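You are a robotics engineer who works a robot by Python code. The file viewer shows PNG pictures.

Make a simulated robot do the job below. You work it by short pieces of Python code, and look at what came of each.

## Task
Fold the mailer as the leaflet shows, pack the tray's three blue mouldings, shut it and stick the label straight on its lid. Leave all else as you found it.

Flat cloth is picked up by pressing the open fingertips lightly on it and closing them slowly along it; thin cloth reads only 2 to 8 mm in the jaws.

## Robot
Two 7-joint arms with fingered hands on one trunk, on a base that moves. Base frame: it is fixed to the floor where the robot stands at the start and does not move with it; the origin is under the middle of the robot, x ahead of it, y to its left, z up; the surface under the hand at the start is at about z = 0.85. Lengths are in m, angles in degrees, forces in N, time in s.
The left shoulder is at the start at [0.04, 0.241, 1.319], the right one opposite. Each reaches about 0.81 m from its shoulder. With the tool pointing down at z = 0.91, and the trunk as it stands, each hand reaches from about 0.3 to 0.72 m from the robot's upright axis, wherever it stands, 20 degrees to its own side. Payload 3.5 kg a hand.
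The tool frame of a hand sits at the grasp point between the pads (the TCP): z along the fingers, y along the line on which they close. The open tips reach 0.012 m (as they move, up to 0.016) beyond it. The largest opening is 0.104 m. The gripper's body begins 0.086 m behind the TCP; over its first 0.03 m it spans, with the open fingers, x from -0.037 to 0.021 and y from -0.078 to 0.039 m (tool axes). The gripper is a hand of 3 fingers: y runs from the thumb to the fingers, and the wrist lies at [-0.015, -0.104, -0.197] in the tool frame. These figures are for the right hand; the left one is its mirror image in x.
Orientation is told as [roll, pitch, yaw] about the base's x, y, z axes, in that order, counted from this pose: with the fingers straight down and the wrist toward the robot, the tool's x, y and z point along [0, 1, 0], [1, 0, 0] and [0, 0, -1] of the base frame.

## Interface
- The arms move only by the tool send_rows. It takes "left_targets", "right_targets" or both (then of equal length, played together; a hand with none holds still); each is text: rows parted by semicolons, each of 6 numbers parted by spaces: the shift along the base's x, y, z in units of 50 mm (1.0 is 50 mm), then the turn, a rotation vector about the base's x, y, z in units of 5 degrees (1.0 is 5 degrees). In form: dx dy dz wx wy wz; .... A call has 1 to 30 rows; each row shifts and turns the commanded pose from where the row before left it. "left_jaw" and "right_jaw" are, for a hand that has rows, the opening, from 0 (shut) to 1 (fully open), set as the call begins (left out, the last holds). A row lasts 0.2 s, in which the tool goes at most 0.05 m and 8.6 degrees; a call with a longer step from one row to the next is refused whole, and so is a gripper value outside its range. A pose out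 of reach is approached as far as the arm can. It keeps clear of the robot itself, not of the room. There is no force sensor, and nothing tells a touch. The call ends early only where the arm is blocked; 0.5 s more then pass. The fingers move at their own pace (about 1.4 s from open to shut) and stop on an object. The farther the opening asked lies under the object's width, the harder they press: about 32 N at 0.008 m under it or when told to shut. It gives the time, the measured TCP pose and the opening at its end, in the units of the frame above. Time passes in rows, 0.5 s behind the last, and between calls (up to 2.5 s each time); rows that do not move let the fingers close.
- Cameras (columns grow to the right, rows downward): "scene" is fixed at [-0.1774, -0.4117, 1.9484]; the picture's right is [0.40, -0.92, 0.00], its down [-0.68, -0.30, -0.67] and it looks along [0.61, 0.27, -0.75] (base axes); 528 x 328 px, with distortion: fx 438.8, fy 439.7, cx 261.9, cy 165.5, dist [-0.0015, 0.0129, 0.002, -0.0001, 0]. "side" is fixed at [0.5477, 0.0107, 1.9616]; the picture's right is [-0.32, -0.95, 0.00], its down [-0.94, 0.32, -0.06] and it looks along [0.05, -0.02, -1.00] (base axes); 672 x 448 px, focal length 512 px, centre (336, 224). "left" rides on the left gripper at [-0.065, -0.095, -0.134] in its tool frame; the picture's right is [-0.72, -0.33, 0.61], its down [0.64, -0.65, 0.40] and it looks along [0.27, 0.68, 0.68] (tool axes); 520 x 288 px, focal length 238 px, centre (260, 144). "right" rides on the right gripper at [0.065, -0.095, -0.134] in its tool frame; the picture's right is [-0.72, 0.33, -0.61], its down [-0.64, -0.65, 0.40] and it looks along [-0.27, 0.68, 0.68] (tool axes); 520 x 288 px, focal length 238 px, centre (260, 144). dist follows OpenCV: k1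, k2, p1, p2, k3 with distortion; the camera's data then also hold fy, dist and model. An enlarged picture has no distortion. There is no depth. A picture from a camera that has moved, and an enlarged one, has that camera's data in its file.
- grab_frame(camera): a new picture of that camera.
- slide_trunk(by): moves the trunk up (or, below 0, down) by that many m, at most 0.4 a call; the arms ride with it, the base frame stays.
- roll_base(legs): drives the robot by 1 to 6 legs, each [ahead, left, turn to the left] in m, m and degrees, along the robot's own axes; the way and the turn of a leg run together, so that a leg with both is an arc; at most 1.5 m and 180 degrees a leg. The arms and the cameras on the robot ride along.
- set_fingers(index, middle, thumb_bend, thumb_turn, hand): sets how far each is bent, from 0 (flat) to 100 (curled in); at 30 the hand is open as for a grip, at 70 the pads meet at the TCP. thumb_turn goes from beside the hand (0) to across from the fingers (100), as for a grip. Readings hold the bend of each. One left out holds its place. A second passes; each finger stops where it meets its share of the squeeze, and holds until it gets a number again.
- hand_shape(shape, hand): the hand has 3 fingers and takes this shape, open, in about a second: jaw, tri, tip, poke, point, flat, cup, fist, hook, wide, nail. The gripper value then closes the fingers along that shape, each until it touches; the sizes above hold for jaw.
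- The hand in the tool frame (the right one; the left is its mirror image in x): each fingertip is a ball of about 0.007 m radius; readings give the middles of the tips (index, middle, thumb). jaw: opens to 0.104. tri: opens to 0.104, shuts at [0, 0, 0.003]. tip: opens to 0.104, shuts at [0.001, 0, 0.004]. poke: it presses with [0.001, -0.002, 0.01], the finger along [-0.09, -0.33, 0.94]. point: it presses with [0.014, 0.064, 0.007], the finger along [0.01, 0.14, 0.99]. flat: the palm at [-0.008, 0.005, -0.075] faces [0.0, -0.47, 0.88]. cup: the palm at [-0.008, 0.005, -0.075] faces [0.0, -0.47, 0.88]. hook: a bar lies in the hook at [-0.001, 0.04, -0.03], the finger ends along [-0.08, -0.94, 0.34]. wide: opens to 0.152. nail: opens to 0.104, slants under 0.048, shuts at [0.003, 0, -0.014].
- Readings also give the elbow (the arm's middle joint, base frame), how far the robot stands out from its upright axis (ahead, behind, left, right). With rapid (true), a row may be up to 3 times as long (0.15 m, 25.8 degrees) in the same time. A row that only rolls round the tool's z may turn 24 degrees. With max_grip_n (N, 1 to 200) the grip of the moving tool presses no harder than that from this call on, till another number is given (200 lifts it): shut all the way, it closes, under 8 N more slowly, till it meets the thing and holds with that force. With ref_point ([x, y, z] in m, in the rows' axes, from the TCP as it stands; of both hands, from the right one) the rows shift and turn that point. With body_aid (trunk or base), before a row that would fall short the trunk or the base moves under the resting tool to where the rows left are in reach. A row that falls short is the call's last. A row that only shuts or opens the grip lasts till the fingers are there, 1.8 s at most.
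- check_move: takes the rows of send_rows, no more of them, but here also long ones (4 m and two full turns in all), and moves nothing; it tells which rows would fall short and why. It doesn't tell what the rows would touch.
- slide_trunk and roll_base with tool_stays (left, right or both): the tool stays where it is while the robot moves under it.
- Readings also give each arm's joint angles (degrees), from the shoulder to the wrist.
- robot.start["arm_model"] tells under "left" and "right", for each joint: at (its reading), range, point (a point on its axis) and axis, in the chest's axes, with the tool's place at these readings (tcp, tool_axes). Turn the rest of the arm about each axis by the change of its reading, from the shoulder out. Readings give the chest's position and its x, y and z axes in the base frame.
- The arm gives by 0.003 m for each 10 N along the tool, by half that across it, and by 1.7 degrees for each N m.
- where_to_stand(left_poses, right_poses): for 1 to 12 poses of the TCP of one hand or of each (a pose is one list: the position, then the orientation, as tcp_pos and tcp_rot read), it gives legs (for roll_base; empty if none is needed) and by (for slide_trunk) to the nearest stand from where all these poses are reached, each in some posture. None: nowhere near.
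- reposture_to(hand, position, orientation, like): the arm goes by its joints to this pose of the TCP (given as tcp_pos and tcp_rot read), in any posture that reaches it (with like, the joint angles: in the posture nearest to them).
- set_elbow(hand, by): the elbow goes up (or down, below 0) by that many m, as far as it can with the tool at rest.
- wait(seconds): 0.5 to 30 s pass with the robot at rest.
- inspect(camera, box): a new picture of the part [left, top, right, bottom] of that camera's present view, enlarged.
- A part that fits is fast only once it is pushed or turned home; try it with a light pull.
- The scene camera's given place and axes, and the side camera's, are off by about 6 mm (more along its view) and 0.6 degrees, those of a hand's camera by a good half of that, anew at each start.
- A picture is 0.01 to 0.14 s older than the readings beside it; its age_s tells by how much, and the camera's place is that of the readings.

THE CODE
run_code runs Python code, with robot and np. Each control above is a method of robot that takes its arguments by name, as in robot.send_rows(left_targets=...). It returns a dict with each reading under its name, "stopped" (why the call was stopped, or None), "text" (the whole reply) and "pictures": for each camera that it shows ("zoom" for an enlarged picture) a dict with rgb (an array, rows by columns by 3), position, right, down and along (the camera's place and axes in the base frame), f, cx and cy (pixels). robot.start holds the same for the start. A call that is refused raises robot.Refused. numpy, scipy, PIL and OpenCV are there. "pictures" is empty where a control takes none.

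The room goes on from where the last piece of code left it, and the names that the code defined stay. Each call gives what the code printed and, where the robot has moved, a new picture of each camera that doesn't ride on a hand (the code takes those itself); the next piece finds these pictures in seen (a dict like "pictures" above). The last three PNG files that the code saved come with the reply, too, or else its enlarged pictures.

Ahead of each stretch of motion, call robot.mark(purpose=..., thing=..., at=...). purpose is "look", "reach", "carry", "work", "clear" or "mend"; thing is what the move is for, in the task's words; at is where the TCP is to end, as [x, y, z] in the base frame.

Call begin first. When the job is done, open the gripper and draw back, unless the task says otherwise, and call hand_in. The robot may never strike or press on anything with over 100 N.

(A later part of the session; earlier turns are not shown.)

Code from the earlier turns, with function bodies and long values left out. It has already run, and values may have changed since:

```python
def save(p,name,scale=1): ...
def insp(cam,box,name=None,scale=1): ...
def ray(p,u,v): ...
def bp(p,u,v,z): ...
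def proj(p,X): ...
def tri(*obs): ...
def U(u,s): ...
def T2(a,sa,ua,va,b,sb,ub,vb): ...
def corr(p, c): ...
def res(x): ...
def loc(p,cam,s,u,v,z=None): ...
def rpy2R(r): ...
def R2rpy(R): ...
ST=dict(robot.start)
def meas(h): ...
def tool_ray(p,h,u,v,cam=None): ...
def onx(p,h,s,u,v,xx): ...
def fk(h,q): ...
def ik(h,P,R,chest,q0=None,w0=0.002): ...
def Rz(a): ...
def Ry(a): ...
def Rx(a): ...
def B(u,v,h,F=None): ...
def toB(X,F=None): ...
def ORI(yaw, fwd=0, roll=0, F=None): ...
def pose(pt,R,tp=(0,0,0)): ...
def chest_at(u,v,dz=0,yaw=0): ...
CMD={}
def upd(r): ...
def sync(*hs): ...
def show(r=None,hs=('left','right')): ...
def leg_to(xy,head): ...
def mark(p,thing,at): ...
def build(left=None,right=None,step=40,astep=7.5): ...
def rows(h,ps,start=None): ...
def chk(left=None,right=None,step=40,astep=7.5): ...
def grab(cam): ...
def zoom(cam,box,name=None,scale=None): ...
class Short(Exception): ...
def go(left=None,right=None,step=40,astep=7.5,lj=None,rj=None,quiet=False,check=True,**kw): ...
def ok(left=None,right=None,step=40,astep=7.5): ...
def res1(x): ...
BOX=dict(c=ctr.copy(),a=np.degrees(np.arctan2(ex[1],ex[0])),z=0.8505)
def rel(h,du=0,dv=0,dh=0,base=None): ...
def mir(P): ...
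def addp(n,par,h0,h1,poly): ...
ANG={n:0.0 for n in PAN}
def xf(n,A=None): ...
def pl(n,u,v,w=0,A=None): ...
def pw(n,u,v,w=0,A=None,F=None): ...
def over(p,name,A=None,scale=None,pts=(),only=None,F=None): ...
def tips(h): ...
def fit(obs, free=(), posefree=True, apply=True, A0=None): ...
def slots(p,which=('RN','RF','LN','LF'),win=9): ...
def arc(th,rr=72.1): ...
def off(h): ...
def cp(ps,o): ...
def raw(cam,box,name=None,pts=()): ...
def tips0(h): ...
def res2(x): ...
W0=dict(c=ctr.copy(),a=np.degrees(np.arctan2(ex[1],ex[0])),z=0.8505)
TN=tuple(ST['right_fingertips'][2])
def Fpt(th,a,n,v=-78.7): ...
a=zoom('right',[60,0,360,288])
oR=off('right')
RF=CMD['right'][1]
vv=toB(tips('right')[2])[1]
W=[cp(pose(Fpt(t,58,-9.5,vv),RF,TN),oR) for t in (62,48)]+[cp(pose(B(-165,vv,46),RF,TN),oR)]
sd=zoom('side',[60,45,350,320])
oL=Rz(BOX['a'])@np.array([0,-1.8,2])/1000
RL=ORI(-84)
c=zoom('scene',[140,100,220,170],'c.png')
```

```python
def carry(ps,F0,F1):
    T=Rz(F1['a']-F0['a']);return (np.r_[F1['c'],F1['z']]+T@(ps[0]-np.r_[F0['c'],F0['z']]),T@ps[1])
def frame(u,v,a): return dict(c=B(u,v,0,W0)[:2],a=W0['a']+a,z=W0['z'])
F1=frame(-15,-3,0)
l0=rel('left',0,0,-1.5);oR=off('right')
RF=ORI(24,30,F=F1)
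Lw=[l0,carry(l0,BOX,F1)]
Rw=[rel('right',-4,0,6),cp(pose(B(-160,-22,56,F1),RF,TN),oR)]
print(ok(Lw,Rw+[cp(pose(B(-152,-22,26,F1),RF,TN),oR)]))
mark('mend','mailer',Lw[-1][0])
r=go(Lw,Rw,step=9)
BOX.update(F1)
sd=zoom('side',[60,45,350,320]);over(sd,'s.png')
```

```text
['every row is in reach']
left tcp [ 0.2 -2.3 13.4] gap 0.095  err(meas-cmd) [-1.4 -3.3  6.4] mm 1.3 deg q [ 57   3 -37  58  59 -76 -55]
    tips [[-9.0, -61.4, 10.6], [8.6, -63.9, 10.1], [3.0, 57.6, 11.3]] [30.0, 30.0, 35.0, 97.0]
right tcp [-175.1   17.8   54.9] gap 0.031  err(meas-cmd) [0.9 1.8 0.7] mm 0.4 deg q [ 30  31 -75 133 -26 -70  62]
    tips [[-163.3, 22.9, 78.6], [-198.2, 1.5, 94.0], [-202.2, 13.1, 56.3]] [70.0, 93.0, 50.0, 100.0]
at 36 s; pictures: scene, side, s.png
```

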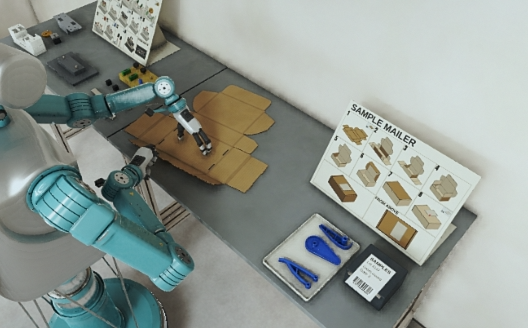

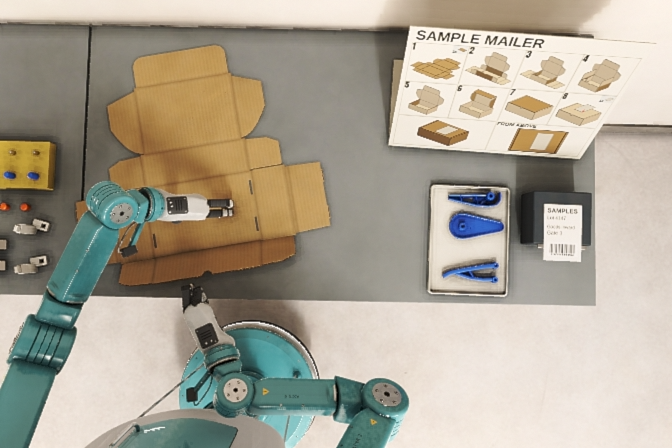

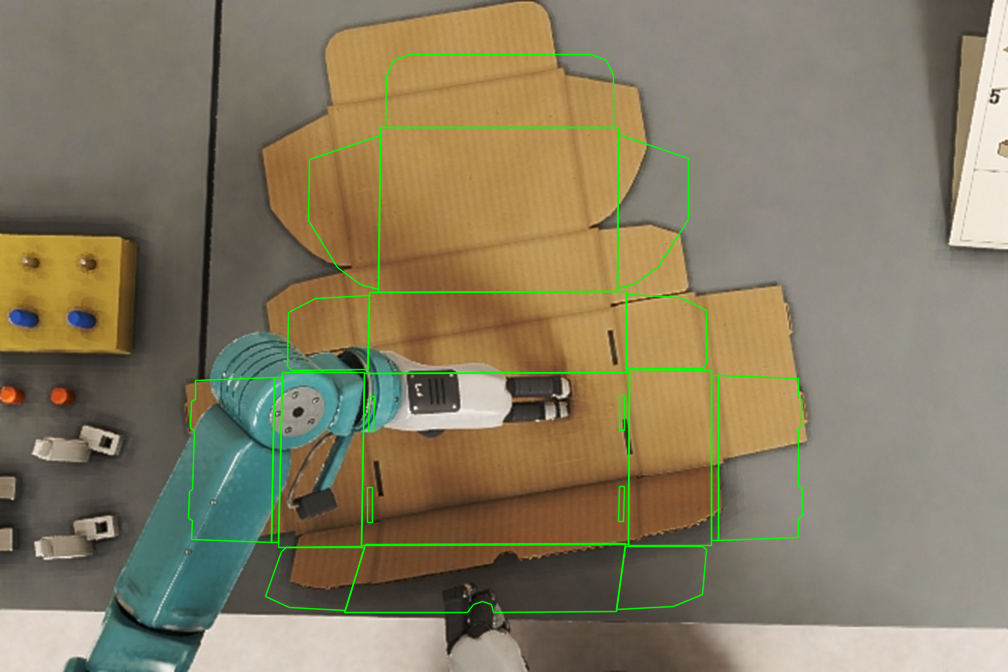

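```python
BOX.update(frame(25.6,-2.4,9.44));fit(slots(sd,('RN','RF','LN')))
oR=off('right');RF=ORI(10,30);vv=-20;RL=ORI(-84)
Lw=[rel('left',0,0,10),cp(pose(B(44,-14,17),RL),oL),cp(pose(B(44,-14,6.5),RL),oL)]
Rw=[None,cp(pose(B(-166,vv,44),RF,TN),oR),cp(pose(B(-150,vv,28),RF,TN),oR)]
A=[cp(pose(Fpt(t,56,-9.5,vv),RF,TN),oR) for t in (40,55,70,85,98,110,122)]
print(ok(Lw,Rw+A))
mark('reach','mailer front wall',Rw[-1][0])
r=go(Lw,Rw,step=[10,20,10])
mark('work','mailer front wall',A[-1][0])
r=go(None,A,step=16)
ANG['F']=122
sd=zoom('side',[60,45,350,320]);fit(slots(sd,('RF',)),apply=False);over(sd,'s.png')
c=zoom('scene',[110,110,270,215]);over(c,'c.png',pts=tips('right'))
```

```text
pose [25.3 -2.5] 9.42 {} res mm [-0.2 -0.2 -0.2  0.4  0.5 -0.2]
['every row is in reach']
left tcp [ 42.1 -15.7  13.1] gap 0.0946  err(meas-cmd) [-1.9 -3.5  8.6] mm 1.0 deg q [ 65  -1 -42  40  64 -66 -53]
    tips [[42.0, -75.5, 10.4], [59.1, -72.6, 10.1], [35.7, 44.0, 10.9]] [30.0, 31.0, 35.0, 97.0]
right tcp [-121.3  -17.2   29.2] gap 0.031  err(meas-cmd) [0.9 0.8 1.4] mm 0.5 deg q [ 32  33 -71 123 -24 -63  67]
    tips [[-109.1, -13.0, 52.9], [-145.7, -31.6, 68.3], [-148.7, -19.8, 30.6]] [70.0, 93.0, 50.0, 100.0]
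right tcp [-28.  -15.7  55.7] gap 0.0317  err(meas-cmd) [-0.9  2.3  2.2] mm 0.3 deg q [ 46  26 -68 109 -10 -57  64]
    tips [[-15.7, -11.5, 79.4], [-52.1, -30.3, 94.9], [-57.0, -18.1, 57.3]] [70.0, 93.0, 50.0, 100.0]
pose [26.8 -3.8] 10.69 {} res mm [-0.  0.]
at 44 s; pictures: scene, side, s.png, c.png
```

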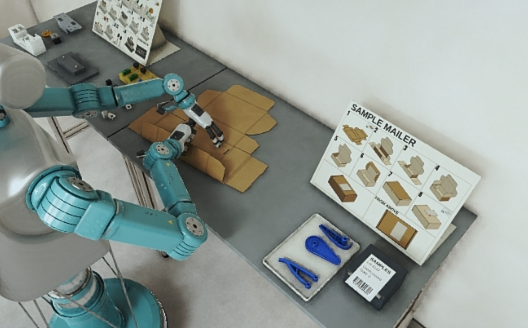

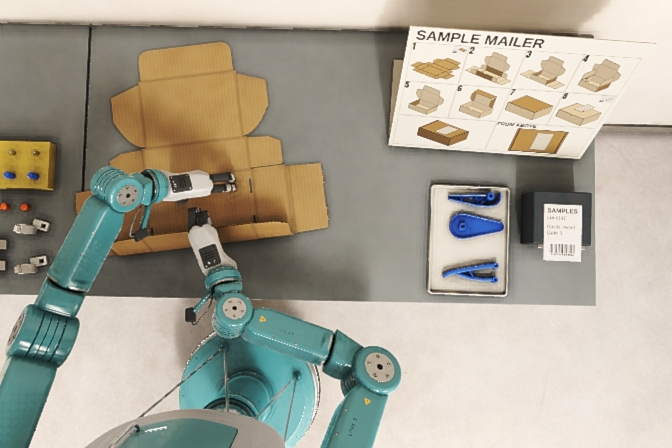

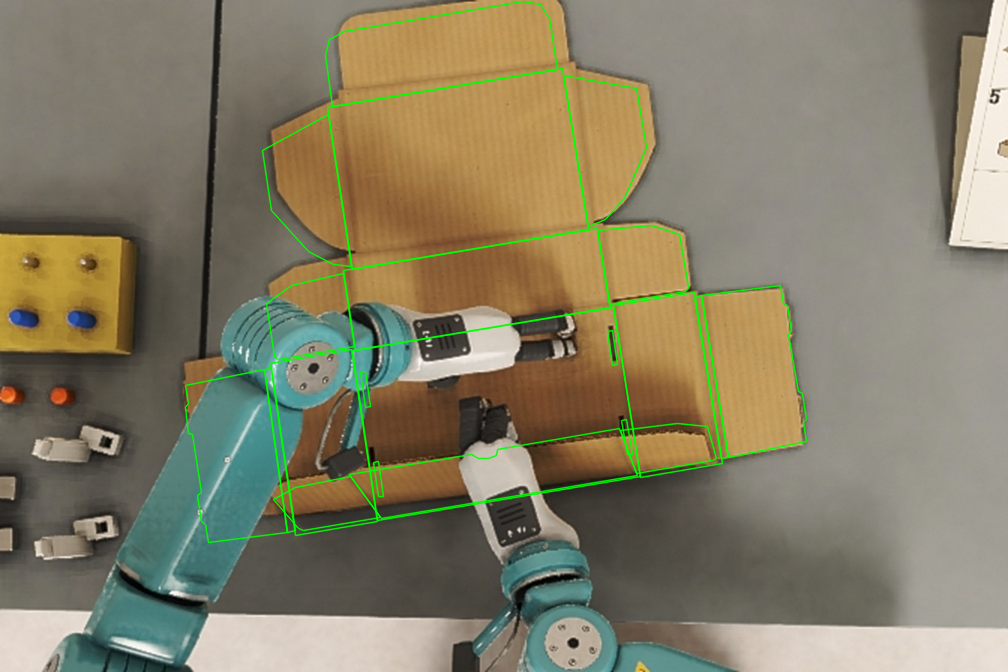

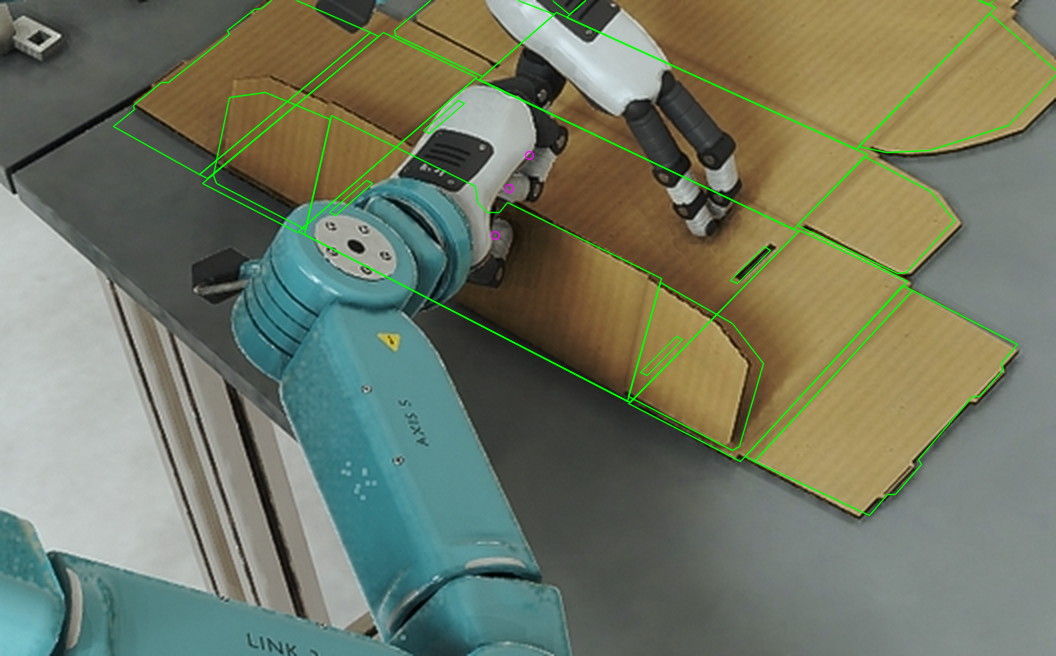

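```python
fit([(sd,1.5,272,130,'DL',269,170),(sd,1.5,648,85,'DR',269,-170),(sd,1.5,784,287,'IR',70.7,-267.7),(sd,1.5,804,442,'IR',-70.7,-267.7),(c,2,651,277,'F',-148.6,-114.7),(c,2,233,79,'FeL',-131.3,186.4),(c,2,750,364,'FeR',-131.3,-186.4)],free=('F',))
oR=off('right');RF=CMD['right'][1];vv=toB(tips('right')[2])[1]
A=[cp(pose(Fpt(t,56,-9.5,vv),RF,TN),oR) for t in (122,132)]
r=go(None,A,step=12)
c1=zoom('scene',[110,110,270,215]);ANG['F']=132;over(c1,'c1.png')
A=[cp(pose(Fpt(t,56,-9.5,vv),RF,TN),oR) for t in (115,97,78)]
mark('clear','mailer front wall',A[-1][0])
r=go(None,A,step=18)
ANG['F']=90
sd=zoom('side',[60,45,350,320]);over(sd,'s.png')
c=zoom('scene',[110,110,270,215]);over(c,'c.png',pts=tips('right'))
```

```text
pose [34.3 -1.3] 7.09 {'F': 111.6} res mm [ 0.2  0.5  0.1 -1.3 -0.5 -0.4 -0.5  1.2 -1.2 -0.2  1.3  1.3  0.4 -0. ]
right tcp [-17.3 -16.2  50.1] gap 0.0313  err(meas-cmd) [-0.7  1.5  2.7] mm 0.4 deg q [ 47  24 -68 104 -10 -54  63]
    tips [[-5.2, -11.6, 73.8], [-40.7, -31.9, 89.3], [-44.9, -20.7, 51.6]] [70.0, 93.0, 50.0, 100.0]
right tcp [-68.6 -17.4  54.1] gap 0.0311  err(meas-cmd) [-0.7  0.3  1.9] mm 0.3 deg q [ 42  28 -69 115 -14 -61  64]
    tips [[-56.6, -12.8, 77.8], [-92.2, -32.9, 93.2], [-95.6, -21.9, 55.4]] [70.0, 93.0, 50.0, 100.0]
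at 46 s; pictures: scene, side, c1.png, s.png, c.png
```

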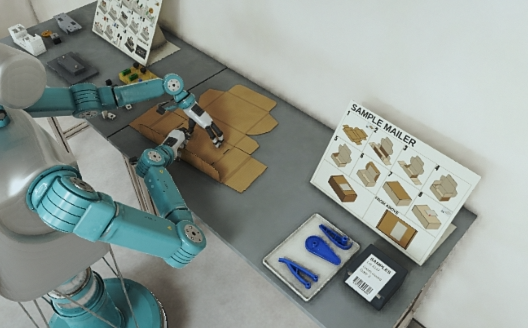

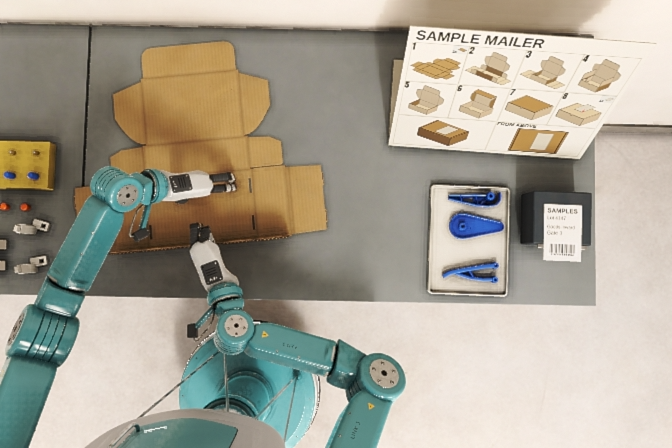

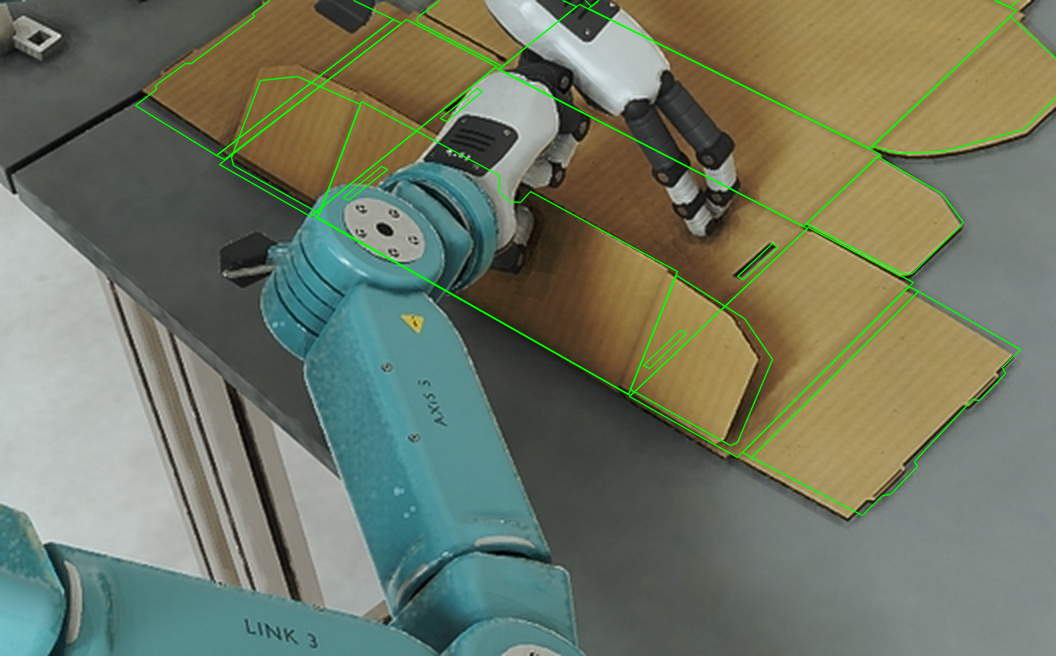

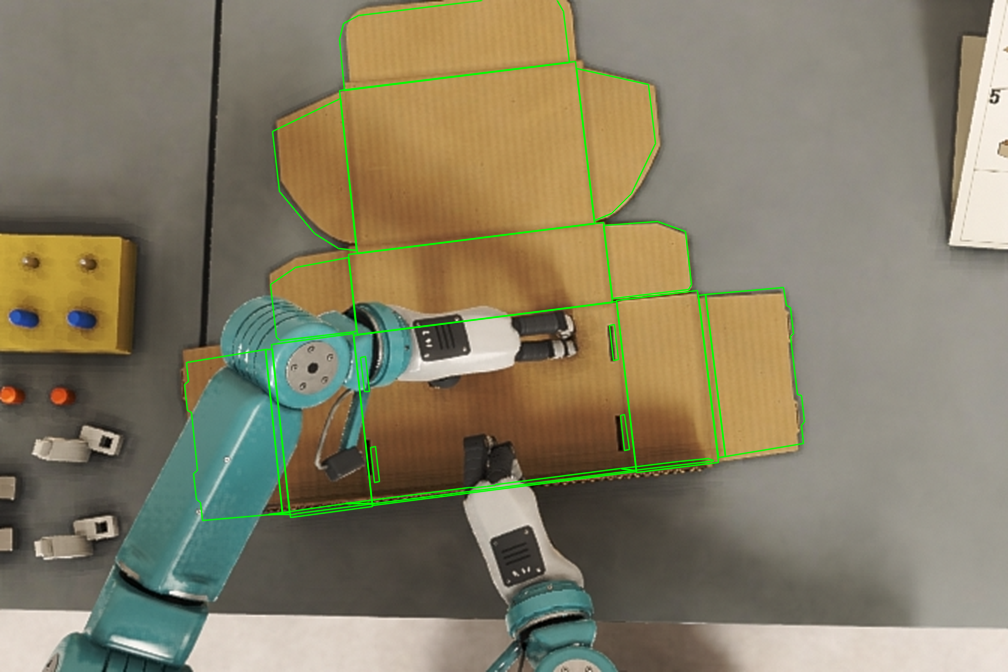

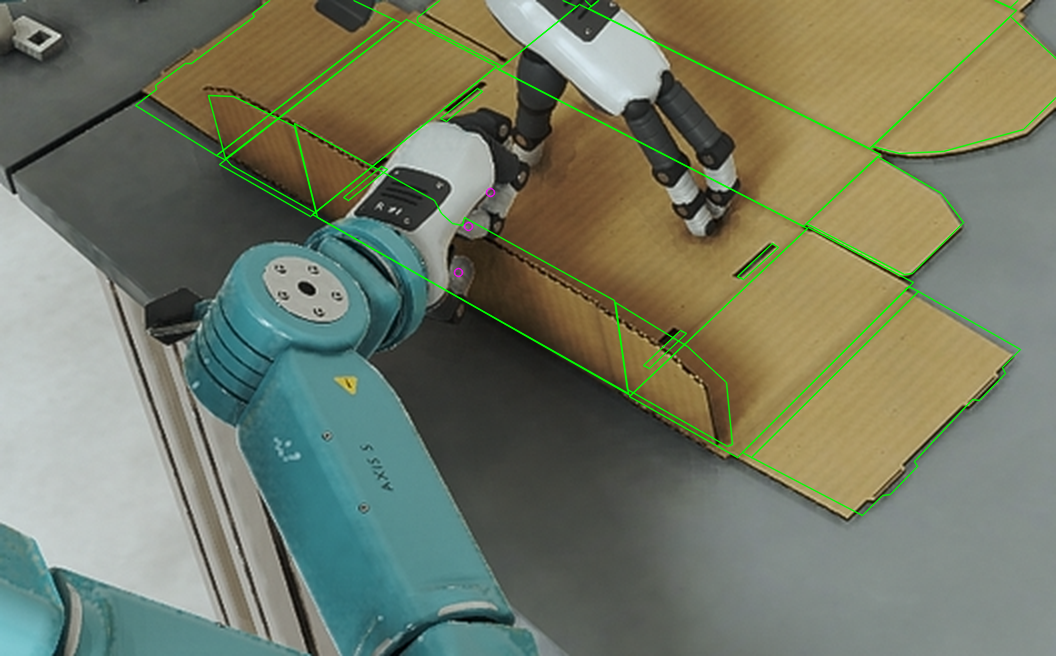

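```python
fit([(sd,1.5,277,124,'DL',269,170),(sd,1.5,654,85,'DR',269,-170),(sd,1.5,782,292,'IR',70.7,-267.7),(sd,1.5,798,450,'IR',-70.7,-267.7),(sd,1.5,183,349,'IL',70.7,267.7),(c,2,847,518,'IR',-70.7,-267.7),(c,2,203,88,'FeL',-131.3,186.4,0),(c,2,702,382,'FeR',-131.3,-186.4,0)],free=('F',))
fit([(c1,2,258,67,'FeL',-131.3,186.4,0),(c1,2,757,360,'FeR',-131.3,-186.4,0)],free=('F',),posefree=False,apply=False)
show()
a=zoom('right',[0,0,400,288]);over(a,'a.png',pts=tips('right'))
b=zoom('left',[0,0,520,288]);over(b,'b.png',pts=tips('right'))
```

```text
pose [36.5  2.9] 5.34 {'F': 85.8} res mm [-0.7 -2.3 -0.7  0.7  0.1  0.7 -0.7  0.3 -0.1  1.2 -0.4 -0.8  0.6  0.   1.8  2.5]
pose [36.5  2.9] 5.34 {'F': 128.6} res mm [ 0.4  0.3 -0.7 -1.1]
left tcp [ 33.3 -18.6  13.5] gap 0.1013  err(meas-cmd) [ 0.2 -5.2  9. ] mm 1.1 deg q [ 65  -1 -42  40  64 -66 -53]
    tips [[37.9, -78.2, 10.8], [54.7, -74.6, 10.8], [22.6, 39.9, 11.2]] [30.0, 31.0, 30.0, 97.0]
right tcp [-70.7 -23.5  54.1] gap 0.0311  err(meas-cmd) [-0.8  0.3  1.9] mm 0.3 deg q [ 42  28 -69 115 -14 -61  64]
    tips [[-58.7, -18.5, 77.8], [-93.7, -39.7, 93.2], [-97.5, -28.8, 55.4]] [70.0, 93.0, 50.0, 100.0]
at 46 s; pictures: a.png, b.png
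```

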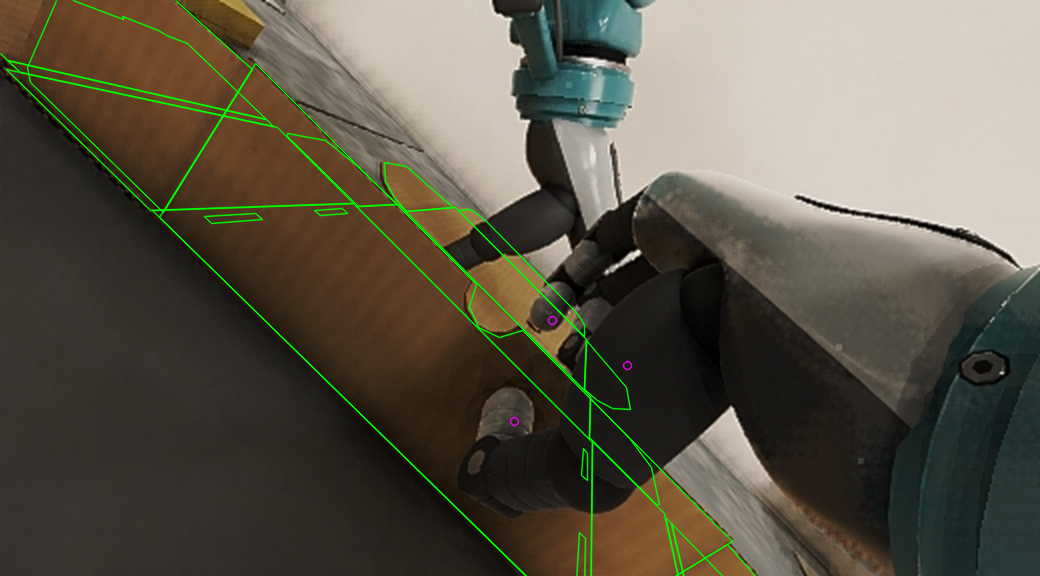

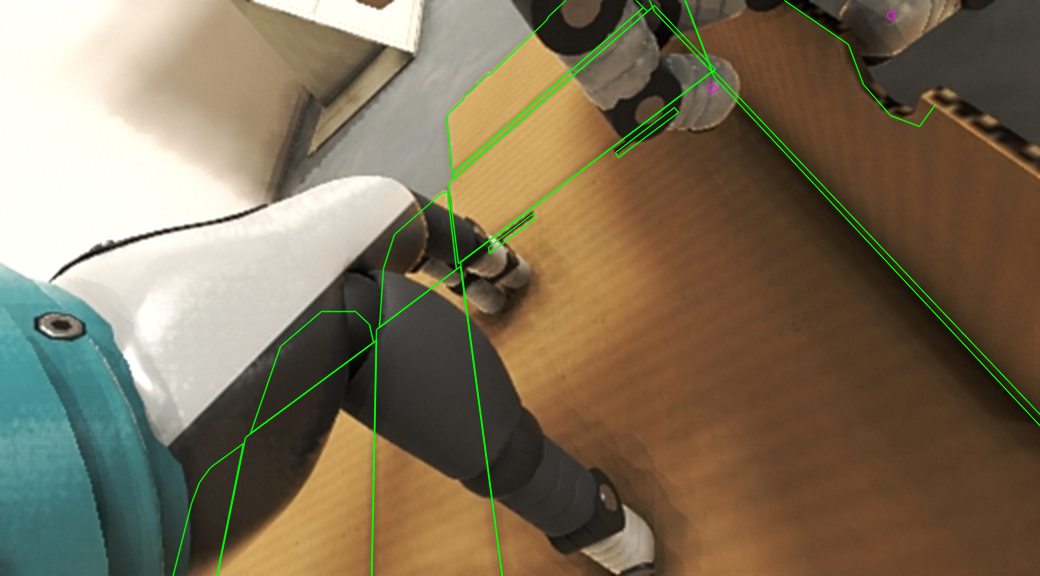

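```python
oR=off('right');RF=CMD['right'][1];vv=toB(tips('right')[2])[1]
A=[cp(pose(Fpt(t,54,-9.5,vv),RF,TN),oR) for t in (92,110,126,138,122,102,80)]
print(ok(None,A))
mark('work','mailer front wall',A[3][0])
r=go(None,A,step=20)
ANG['F']=90
sd=zoom('side',[60,30,350,305]);over(sd,'s.png')
c=zoom('scene',[110,110,270,215]);over(c,'c.png',pts=tips('right'))
```

```text
['every row is in reach']
right tcp [-63.9 -22.9  52.3] gap 0.0315  err(meas-cmd) [2.2 0.3 1. ] mm 0.3 deg q [ 42  28 -68 114 -14 -60  64]
    tips [[-52.0, -17.8, 76.0], [-87.0, -39.1, 91.4], [-90.7, -27.4, 53.4]] [70.0, 93.0, 50.0, 100.0]
at 48 s; pictures: scene, side, s.png, c.png
```

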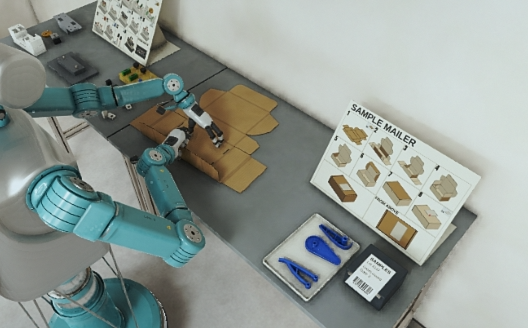

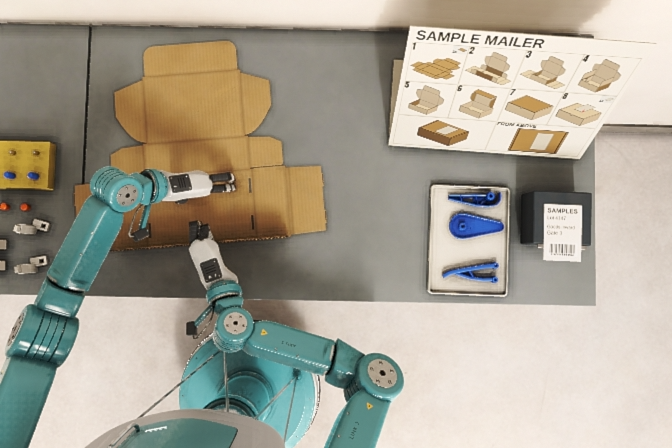

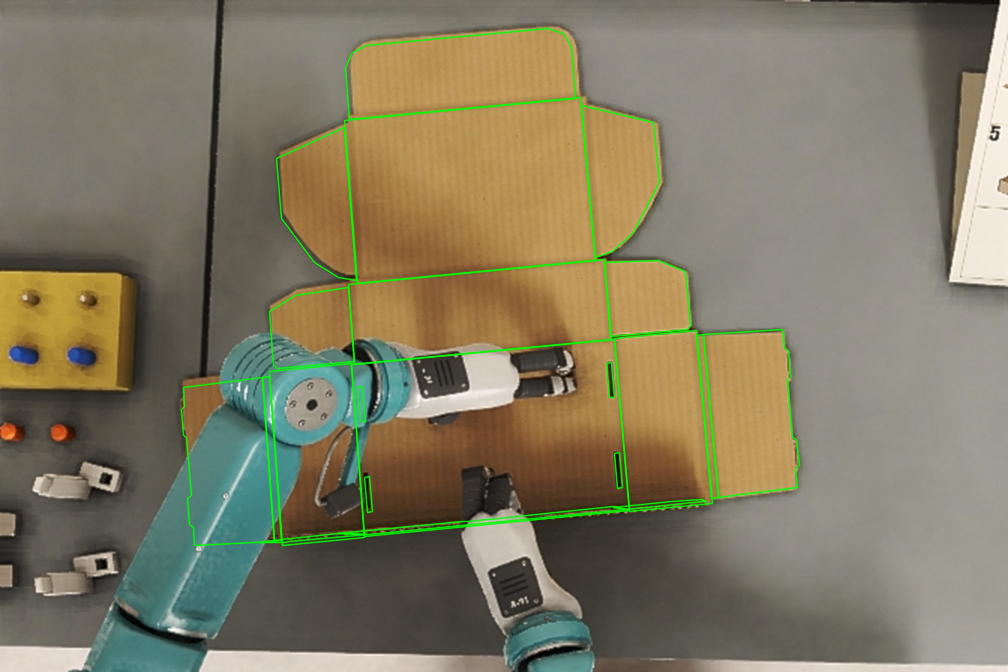

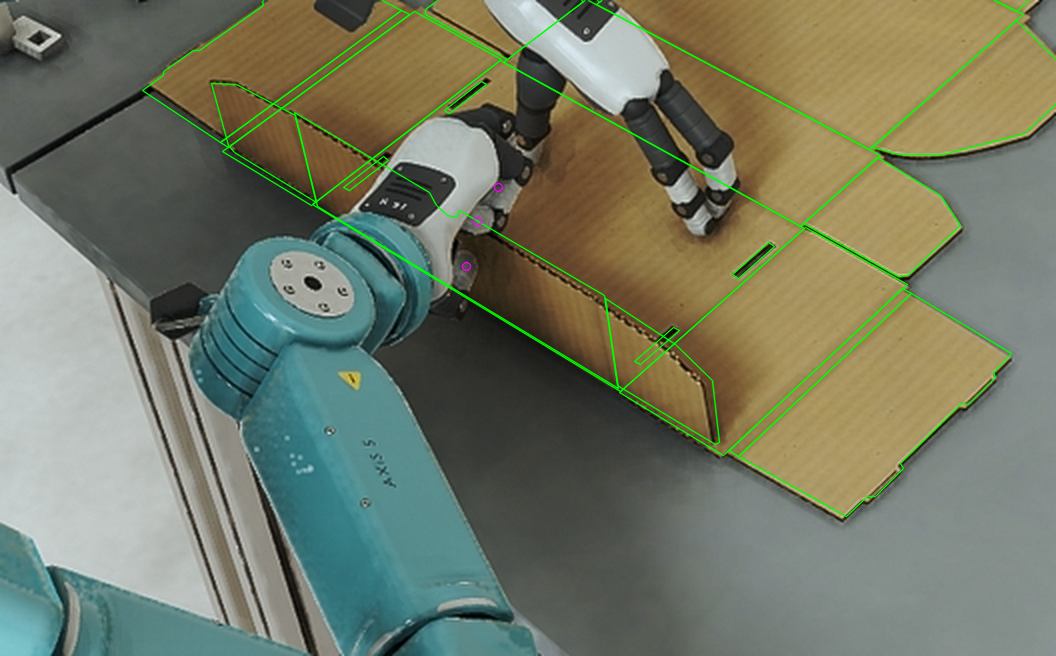

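```python
fit([(sd,1.5,279,155,'DL',269,170),(sd,1.5,657,124,'DR',269,-170),(sd,1.5,783,332,'IR',70.7,-267.7),(sd,1.5,794,490,'IR',-70.7,-267.7),(sd,1.5,183,381,'IL',70.7,267.7),(c,2,843,519,'IR',-70.7,-267.7),(c,2,213,81,'FeL',-131.3,186.4,0),(c,2,705,385,'FeR',-131.3,-186.4,0)]+slots(sd,('RF','RN')),free=('F',))
def chest(): return np.array(ST['chest position']),np.array(ST['chest axes']).T
def rob(): 
    x_,y_,hd=ST['robot x, y, heading'];return np.r_[toB([x_,y_,0],W0)[:2],hd-W0['a']]
print(rob())
def equiv(ps,st):
    # the pose that is, for the present stand, what ps is for stand st=(u,v,heading) in W0
    return carry(ps,frame(*st),frame(*rob()))
FL=(0.014,0.106,-0.02)
def Kpt(th,a,n,v,F=None):
    t=np.radians(th);return B(76.5+a*np.cos(t)-n*np.sin(t),v,1.2+a*np.sin(t)+n*np.cos(t),F)
for st,fb in (((-440,-30,0),(-35,-60,-25)),((-455,-30,0),(-35,-60,-25)),((-440,-50,0),(-35,-60,-20)),((-470,-30,0),(-35,-60,-30))):
    F1=frame(*fb);print(st,fb)
    Lp=[pose(B(-76.5,-35,155,F1),ORI(0,0,F=F1)),pose(B(-76.5,-35,55,F1),ORI(0,10,F=F1)),pose(B(-30,-70,13,F1),ORI(0,0,F=F1))]
    Rp=[pose(B(135,-200,12,F1),ORI(85,16,F=F1),FL),pose(B(135,-92,11,F1),ORI(85,16,F=F1),FL),pose(Kpt(90,58,-9,-92,F1),ORI(85,5,F=F1),FL),pose(Kpt(132,58,-9,-92,F1),ORI(85,-5,F=F1),FL)]
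    for h,PP in(('left',Lp),('right',Rp)):
        for p_ in PP:
            q,e,el=ik(h,*equiv(p_,st),chest(),ST[h+'_joint angles']);print('  ',h,np.round(q),round(e,1),np.round(toB(el,W0)))
    print(ok([equiv(p_,st) for p_ in Lp],[rel('right',-20,-60,80),pose(B(-50,-350,120,W0),ORI(40,0,F=W0)),None]))
```

```text
pose [37.7  3.5] 4.56 {'F': 88.9} res mm [ 0.4 -1.  -0.2 -0.7 -0.1  0.1  1.7 -0.2  0.1  0.5 -1.  -0.5 -1.  -0.4  0.1 -0.8  0.1  0.5  0.1  0.1]
[-531.94002965    3.22914328   -0.80622885]
(-440, -30, 0) (-35, -60, -25)
   left [  69.   10.  -74.  136.   37. -113.   77.] 0.0 [-197.  261.  235.]
   left [ -2.  -4. -49. 135. -23. -86.  12.] 0.0 [-494.  199.   68.]
   left [ 14.  -7. -53. 114. -15. -91.  24.] 0.0 [-412.  179.   76.]
   right [  4.  33.  16.  89.  84. -81. -76.] 0.0 [-462. -414.  119.]
   right [ 12.  38.  -8.  93.  83. -63. -62.] 0.0 [-429. -424.  131.]
   right [ 33.  70. -47. 117.  84. -44. -28.] 0.0 [-407. -518.  266.]
   right [ 46.  71. -60. 127.  71. -53.  -8.] 0.0 [-391. -519.  282.]
["left hand would fall short: row 9, 10, 11, 12, 13, 14, 15, 16 (row 9: the arm would meet the robot's body; short by 0.007 m and 1.0 degrees; the last pose is in reach with the trunk moved by 0.1 m; with body_aid the robot looks fo"]
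(-455, -30, 0) (-35, -60, -25)
   left [  66.   10.  -70.  134.   34. -113.   70.] 0.0 [-205.  262.  220.]
   left [  0.  -4. -47. 133. -21. -85.  11.] 0.0 [-482.  195.   68.]
   left [ 16.  -8. -51. 112. -13. -90.  24.] 0.0 [-402.  177.   79.]
   right [  7.  34.  14.  86.  84. -81. -76.] 0.0 [-448. -416.  122.]
   right [ 15.  37.  -9.  90.  83. -63. -63.] 0.0 [-414. -419.  130.]
   right [ 32.  66. -42. 114.  83. -48. -30.] 0.0 [-401. -509.  248.]
   right [ 46.  68. -57. 124.  73. -55. -11.] 0.0 [-384. -514.  273.]
["left hand would fall short: row 11, 12, 13, 14, 15 (row 11: the arm would meet the robot's body; short by 0.014 m and 1.0 degrees; the last pose is in reach with the trunk moved by 0.1 m; with body_aid the robot looks for a place "]
(-440, -50, 0) (-35, -60, -20)
   left [  74.   12.  -78.  137.   40. -113.   86.] 0.0 [-187.  270.  259.]
   left [ -3.  -4. -49. 136. -28. -86.  15.] 0.0 [-502.  200.   69.]
   left [ 13.  -7. -52. 115. -18. -92.  26.] 0.0 [-418.  181.   75.]
   right [ 12.  35.   8.  83.  85. -81. -77.] 0.0 [-426. -416.  126.]
   right [ 20.  35. -13.  88.  83. -66. -65.] 0.0 [-395. -409.  129.]
   right [ 32.  59. -39. 112.  83. -55. -34.] 0.0 [-389. -493.  223.]
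   right [ 46.  64. -56. 123.  74. -59. -15.] 0.0 [-371. -503.  258.]
["left hand would fall short: row 8, 9, 10, 11, 12, 13, 14, 15 (row 8: the arm would meet the robot's body; short by 0.005 m and 1.0 degrees; another posture of the arm reaches the last pose; with body_aid the robot looks for a plac"]
(-470, -30, 0) (-35, -60, -30)
   left [  56.   10.  -60.  133.   29. -113.   53.] 0.0 [-231.  262.  181.]
   left [  3.  -4. -42. 132. -12. -85.   5.] 0.0 [-469.  200.   67.]
   left [ 18.  -6. -49. 112.  -8. -89.  18.] 0.0 [-393.  184.   80.]
   right [  1.  33.  17.  93.  83. -77. -71.] 0.0 [-475. -413.  118.]
   right [ 12.  40. -11.  94.  82. -56. -57.] 0.0 [-430. -432.  137.]
   right [ 39.  70. -54. 117.  79. -40. -19.] 0.0 [-400. -518.  272.]
   right [ 48.  69. -61. 126.  67. -54.  -1.] 0.0 [-383. -515.  278.]
['every row is in reach']
at 48 s; pictures: scene, side
```

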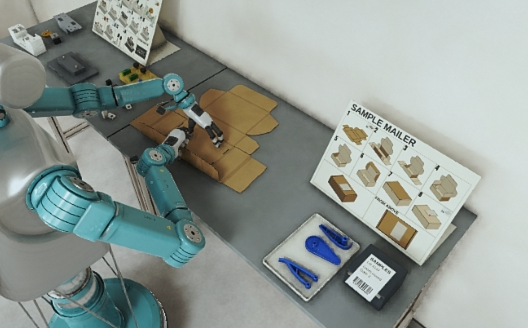

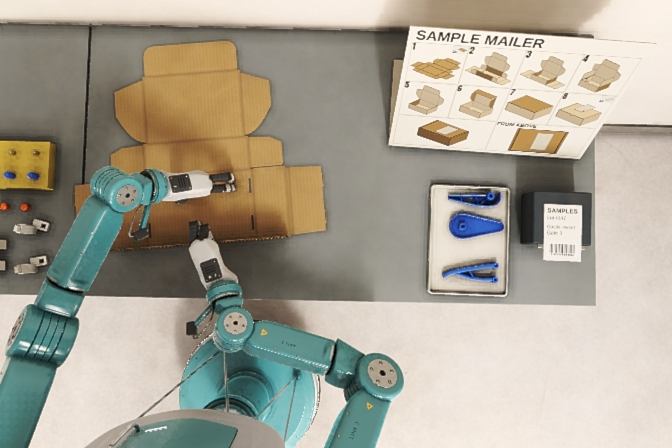

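```python
F1=frame(-35,-52,-25)
Lp=[pose(B(-76.5,-35,55,F1),ORI(0,10,F=F1)),pose(B(-76.5,-35,150,F1),ORI(0,5,F=F1)),pose(B(-76.5,-35,55,F1),ORI(0,10,F=F1)),pose(B(-30,-70,13,F1),ORI(0,0,F=F1))]
Rp=[pose(B(135,-240,75,F1),ORI(85,10,F=F1),FL),pose(B(135,-200,12,F1),ORI(85,16,F=F1),FL),pose(B(135,-92,11,F1),ORI(85,16,F=F1),FL),pose(Kpt(90,58,-9,-92,F1),ORI(85,5,F=F1),FL),pose(Kpt(132,58,-9,-92,F1),ORI(85,-5,F=F1),FL)]
R1w=[rel('right',-14,-6,36),pose(B(-80,-170,115),ORI(30,20)),Rp[0]]
L1w=[rel('left',0,0,8),pose(B(-20,-10,85),ORI(-58)),pose(B(-72,-33,92),ORI(-8,8)),pose(B(-76.5,-35,52),ORI(0,10))]
print(ok(L1w,R1w))
print(ok(L1w+[Lp[0],Lp[1],Lp[2],Lp[3],None,None],R1w+[None,None,Rp[1],Rp[2],None,Rp[3],Rp[4]]))
for p_ in Rp: 
    q,e,el=ik('right',*p_,chest(),ST['right_joint angles']);print(np.round(q),round(e,1),np.round(toB(el,W0)),np.round(toB(p_[0]+p_[1]@[-.015,-.104,-.197],W0)))
```

```text
['every row is in reach']
['every row is in reach']
[ 30.  43.   5.  72.  82. -89. -72.] 0.0 [-368. -450.  177.] [-108. -547.  213.]
[ 30.  34.   4.  60.  82. -82. -84.] 0.0 [-354. -414.  151.] [ -97. -522.  124.]
[ 35.  28.  -9.  64.  79. -71. -74.] 0.0 [-328. -383.  145.] [ -52. -424.  123.]
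[ 35.  45. -26.  92.  80. -69. -44.] 0.0 [-353. -450.  186.] [ -84. -381.  217.]
[ 43.  54. -42. 104.  76. -68. -27.] 0.0 [-348. -475.  224.] [-105. -336.  245.]
at 48 s; pictures: scene, side
```

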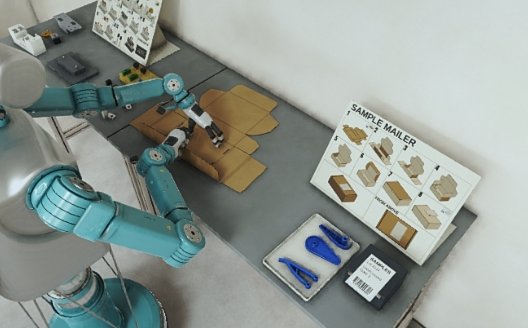

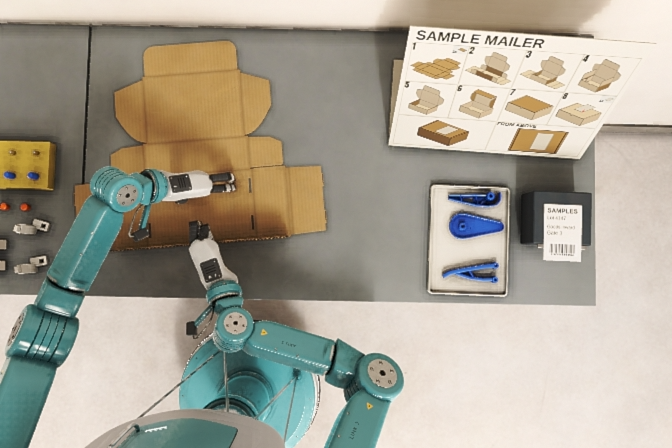

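```python
oL=Rz(BOX['a'])@np.array([0,-1,1])/1000
L1w=[rel('left',0,0,14),pose(B(-15,-10,90),ORI(-58)),cp(pose(B(-72,-33,97),ORI(-8,8)),oL),cp(pose(B(-76.5,-35,52),ORI(0,10)),oL)]
mark('reach','mailer front wall',L1w[-1][0])
r=go(L1w,R1w,step=[25,40,40,20],lj=0.6)
r=upd(robot.hand_shape(shape='flat',hand='right'));show();print(ST['right_fingertips'])
a=zoom('left',[0,0,520,288]);over(a,'a.png',pts=tips('left'))
b=zoom('right',[0,0,520,288]);over(b,'b.png',pts=tips('right'))
```

```text
left tcp [-77.5 -37.2  53.8] gap 0.0621  err(meas-cmd) [-1.  -3.2  2.8] mm 0.4 deg q [ 42  -2 -58  98 -13 -96  60]
    tips [[-40.1, -43.5, 56.0], [-39.5, -25.9, 56.4], [-115.8, -38.4, 44.1]] [46.0, 46.0, 46.0, 99.0]
right tcp [-122.9 -413.6   38.3] gap 0.0317  err(meas-cmd) [0.6 2.4 1.4] mm 0.5 deg q [ 60  70 -70  72 133 -57 -83]
    tips [[-113.1, -395.9, 56.2], [-120.9, -428.8, 84.0], [-139.3, -433.9, 48.4]] [70.0, 93.0, 50.0, 100.0]
left tcp [-77.6 -37.2  54. ] gap 0.0621  err(meas-cmd) [-1.1 -3.2  3. ] mm 0.3 deg q [ 42  -2 -58  98 -13 -96  60]
    tips [[-40.2, -43.6, 56.2], [-39.6, -26.0, 56.6], [-115.9, -38.3, 44.3]] [46.0, 46.0, 46.0, 99.0]
right tcp [-122.9 -413.6   38.4] gap 0.096  err(meas-cmd) [0.6 2.4 1.5] mm 0.5 deg q [ 60  70 -70  72 133 -57 -83]
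    tips [[-83.3, -337.8, 75.0], [-59.8, -341.0, 68.2], [-136.6, -351.3, 93.4]] [5.0, 5.0, 33.0, 12.0]
[[0.0103, 0.0901, -0.0206], [-0.0109, 0.0994, -0.0121], [0.0468, 0.0528, -0.046]]
at 53 s; pictures: scene, side, a.png, b.png
```

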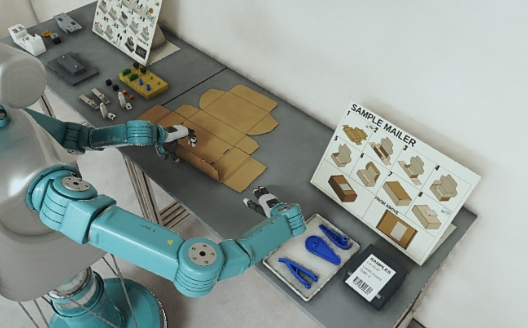

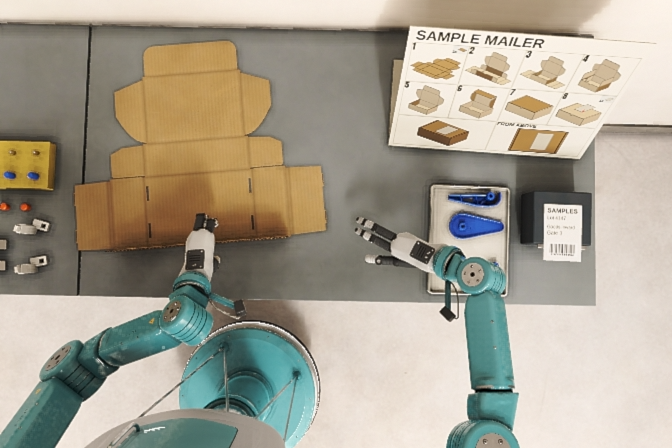

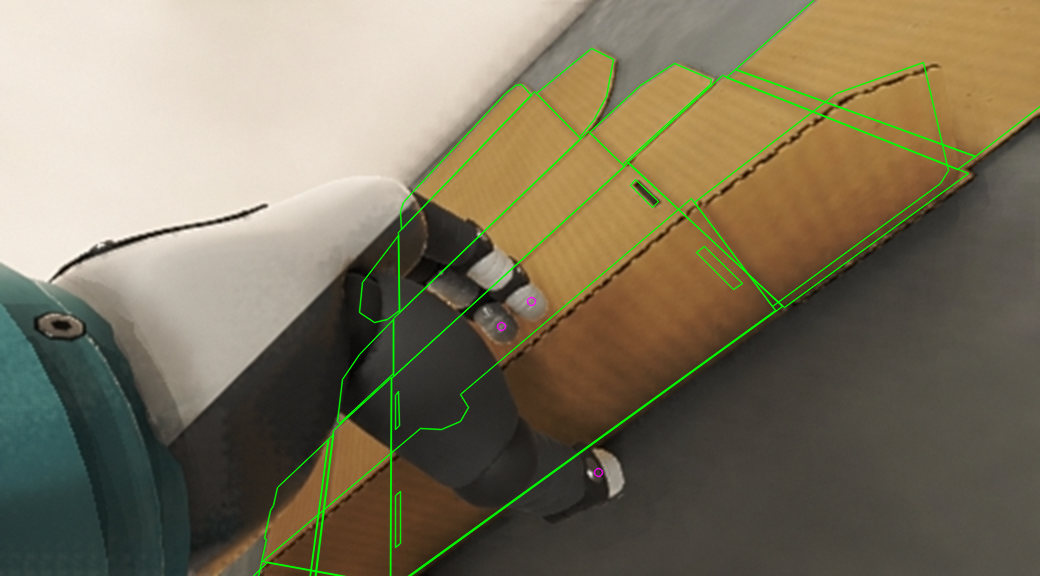

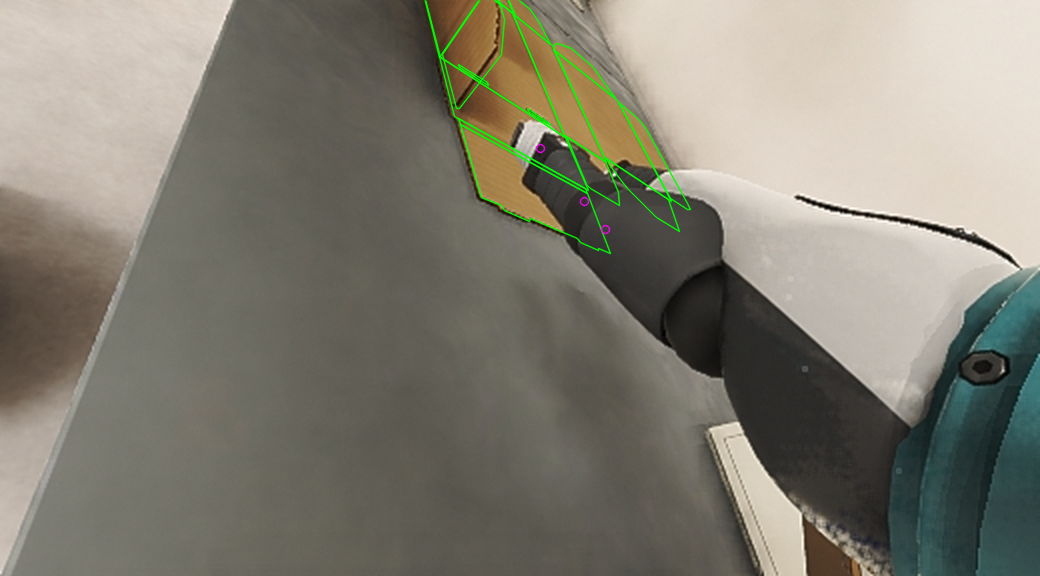

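```python
r=go([rel('left',0,0,0.01)],lj=0.0)
l0=rel('left',0,0,4)
Fm=dict(c=(BOX['c']+F1['c'])/2,a=(BOX['a']+F1['a'])/2,z=BOX['z'])
Lw=[l0,carry(l0,BOX,Fm),carry(l0,BOX,F1)]
mark('carry','mailer',Lw[-1][0])
r=go(Lw,step=[4,22,22],astep=4)
BOX.update(F1);show();print(ST['right_fingertips'])
sd=zoom('side',[90,70,400,350]);over(sd,'s.png')
b=zoom('right',[130,0,400,160]);over(b,'b.png',pts=tips('right'))
c=zoom('scene',[130,110,320,240]);over(c,'c.png',pts=tips('right'))
```

```text
left tcp [-77.4 -37.1  53.8] gap 0.0  err(meas-cmd) [-0.9 -3.1  2.8] mm 0.4 deg q [ 42  -2 -58  98 -13 -96  60]
    tips [[-73.7, -46.0, 50.1], [-72.8, -27.2, 51.6], [-85.8, -38.5, 49.1]] [70.0, 71.0, 70.0, 100.0]
left tcp [-162.6  -43.4   56.7] gap 0.0  err(meas-cmd) [-2.5 -2.   1.7] mm 0.2 deg q [ 38  10 -63 119   0 -88  45]
    tips [[-163.3, -49.4, 53.0], [-155.9, -38.4, 53.8], [-170.6, -40.4, 52.0]] [70.0, 71.0, 70.0, 100.0]
left tcp [-77.7 -37.   56.7] gap 0.0  err(meas-cmd) [-1.2 -3.   1.7] mm 0.2 deg q [ 38  10 -63 119   0 -88  45]
    tips [[-75.2, -42.5, 53.0], [-74.3, -29.3, 53.8], [-86.0, -38.3, 52.0]] [70.0, 71.0, 70.0, 100.0]
right tcp [ 139.5 -339.4   38.4] gap 0.0  err(meas-cmd) [-0.6  2.4  1.5] mm 0.5 deg q [ 60  70 -70  72 133 -57 -83]
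    tips [[135.8, -248.6, 79.5], [159.1, -239.4, 76.8], [103.6, -289.0, 95.2]] [0.0, 0.0, 70.0, 0.0]
[[0.0116, 0.0961, -0.0241], [-0.0109, 0.1066, -0.0195], [0.0403, 0.0566, -0.0471]]
at 58 s; pictures: scene, side, s.png, b.png, c.png
```

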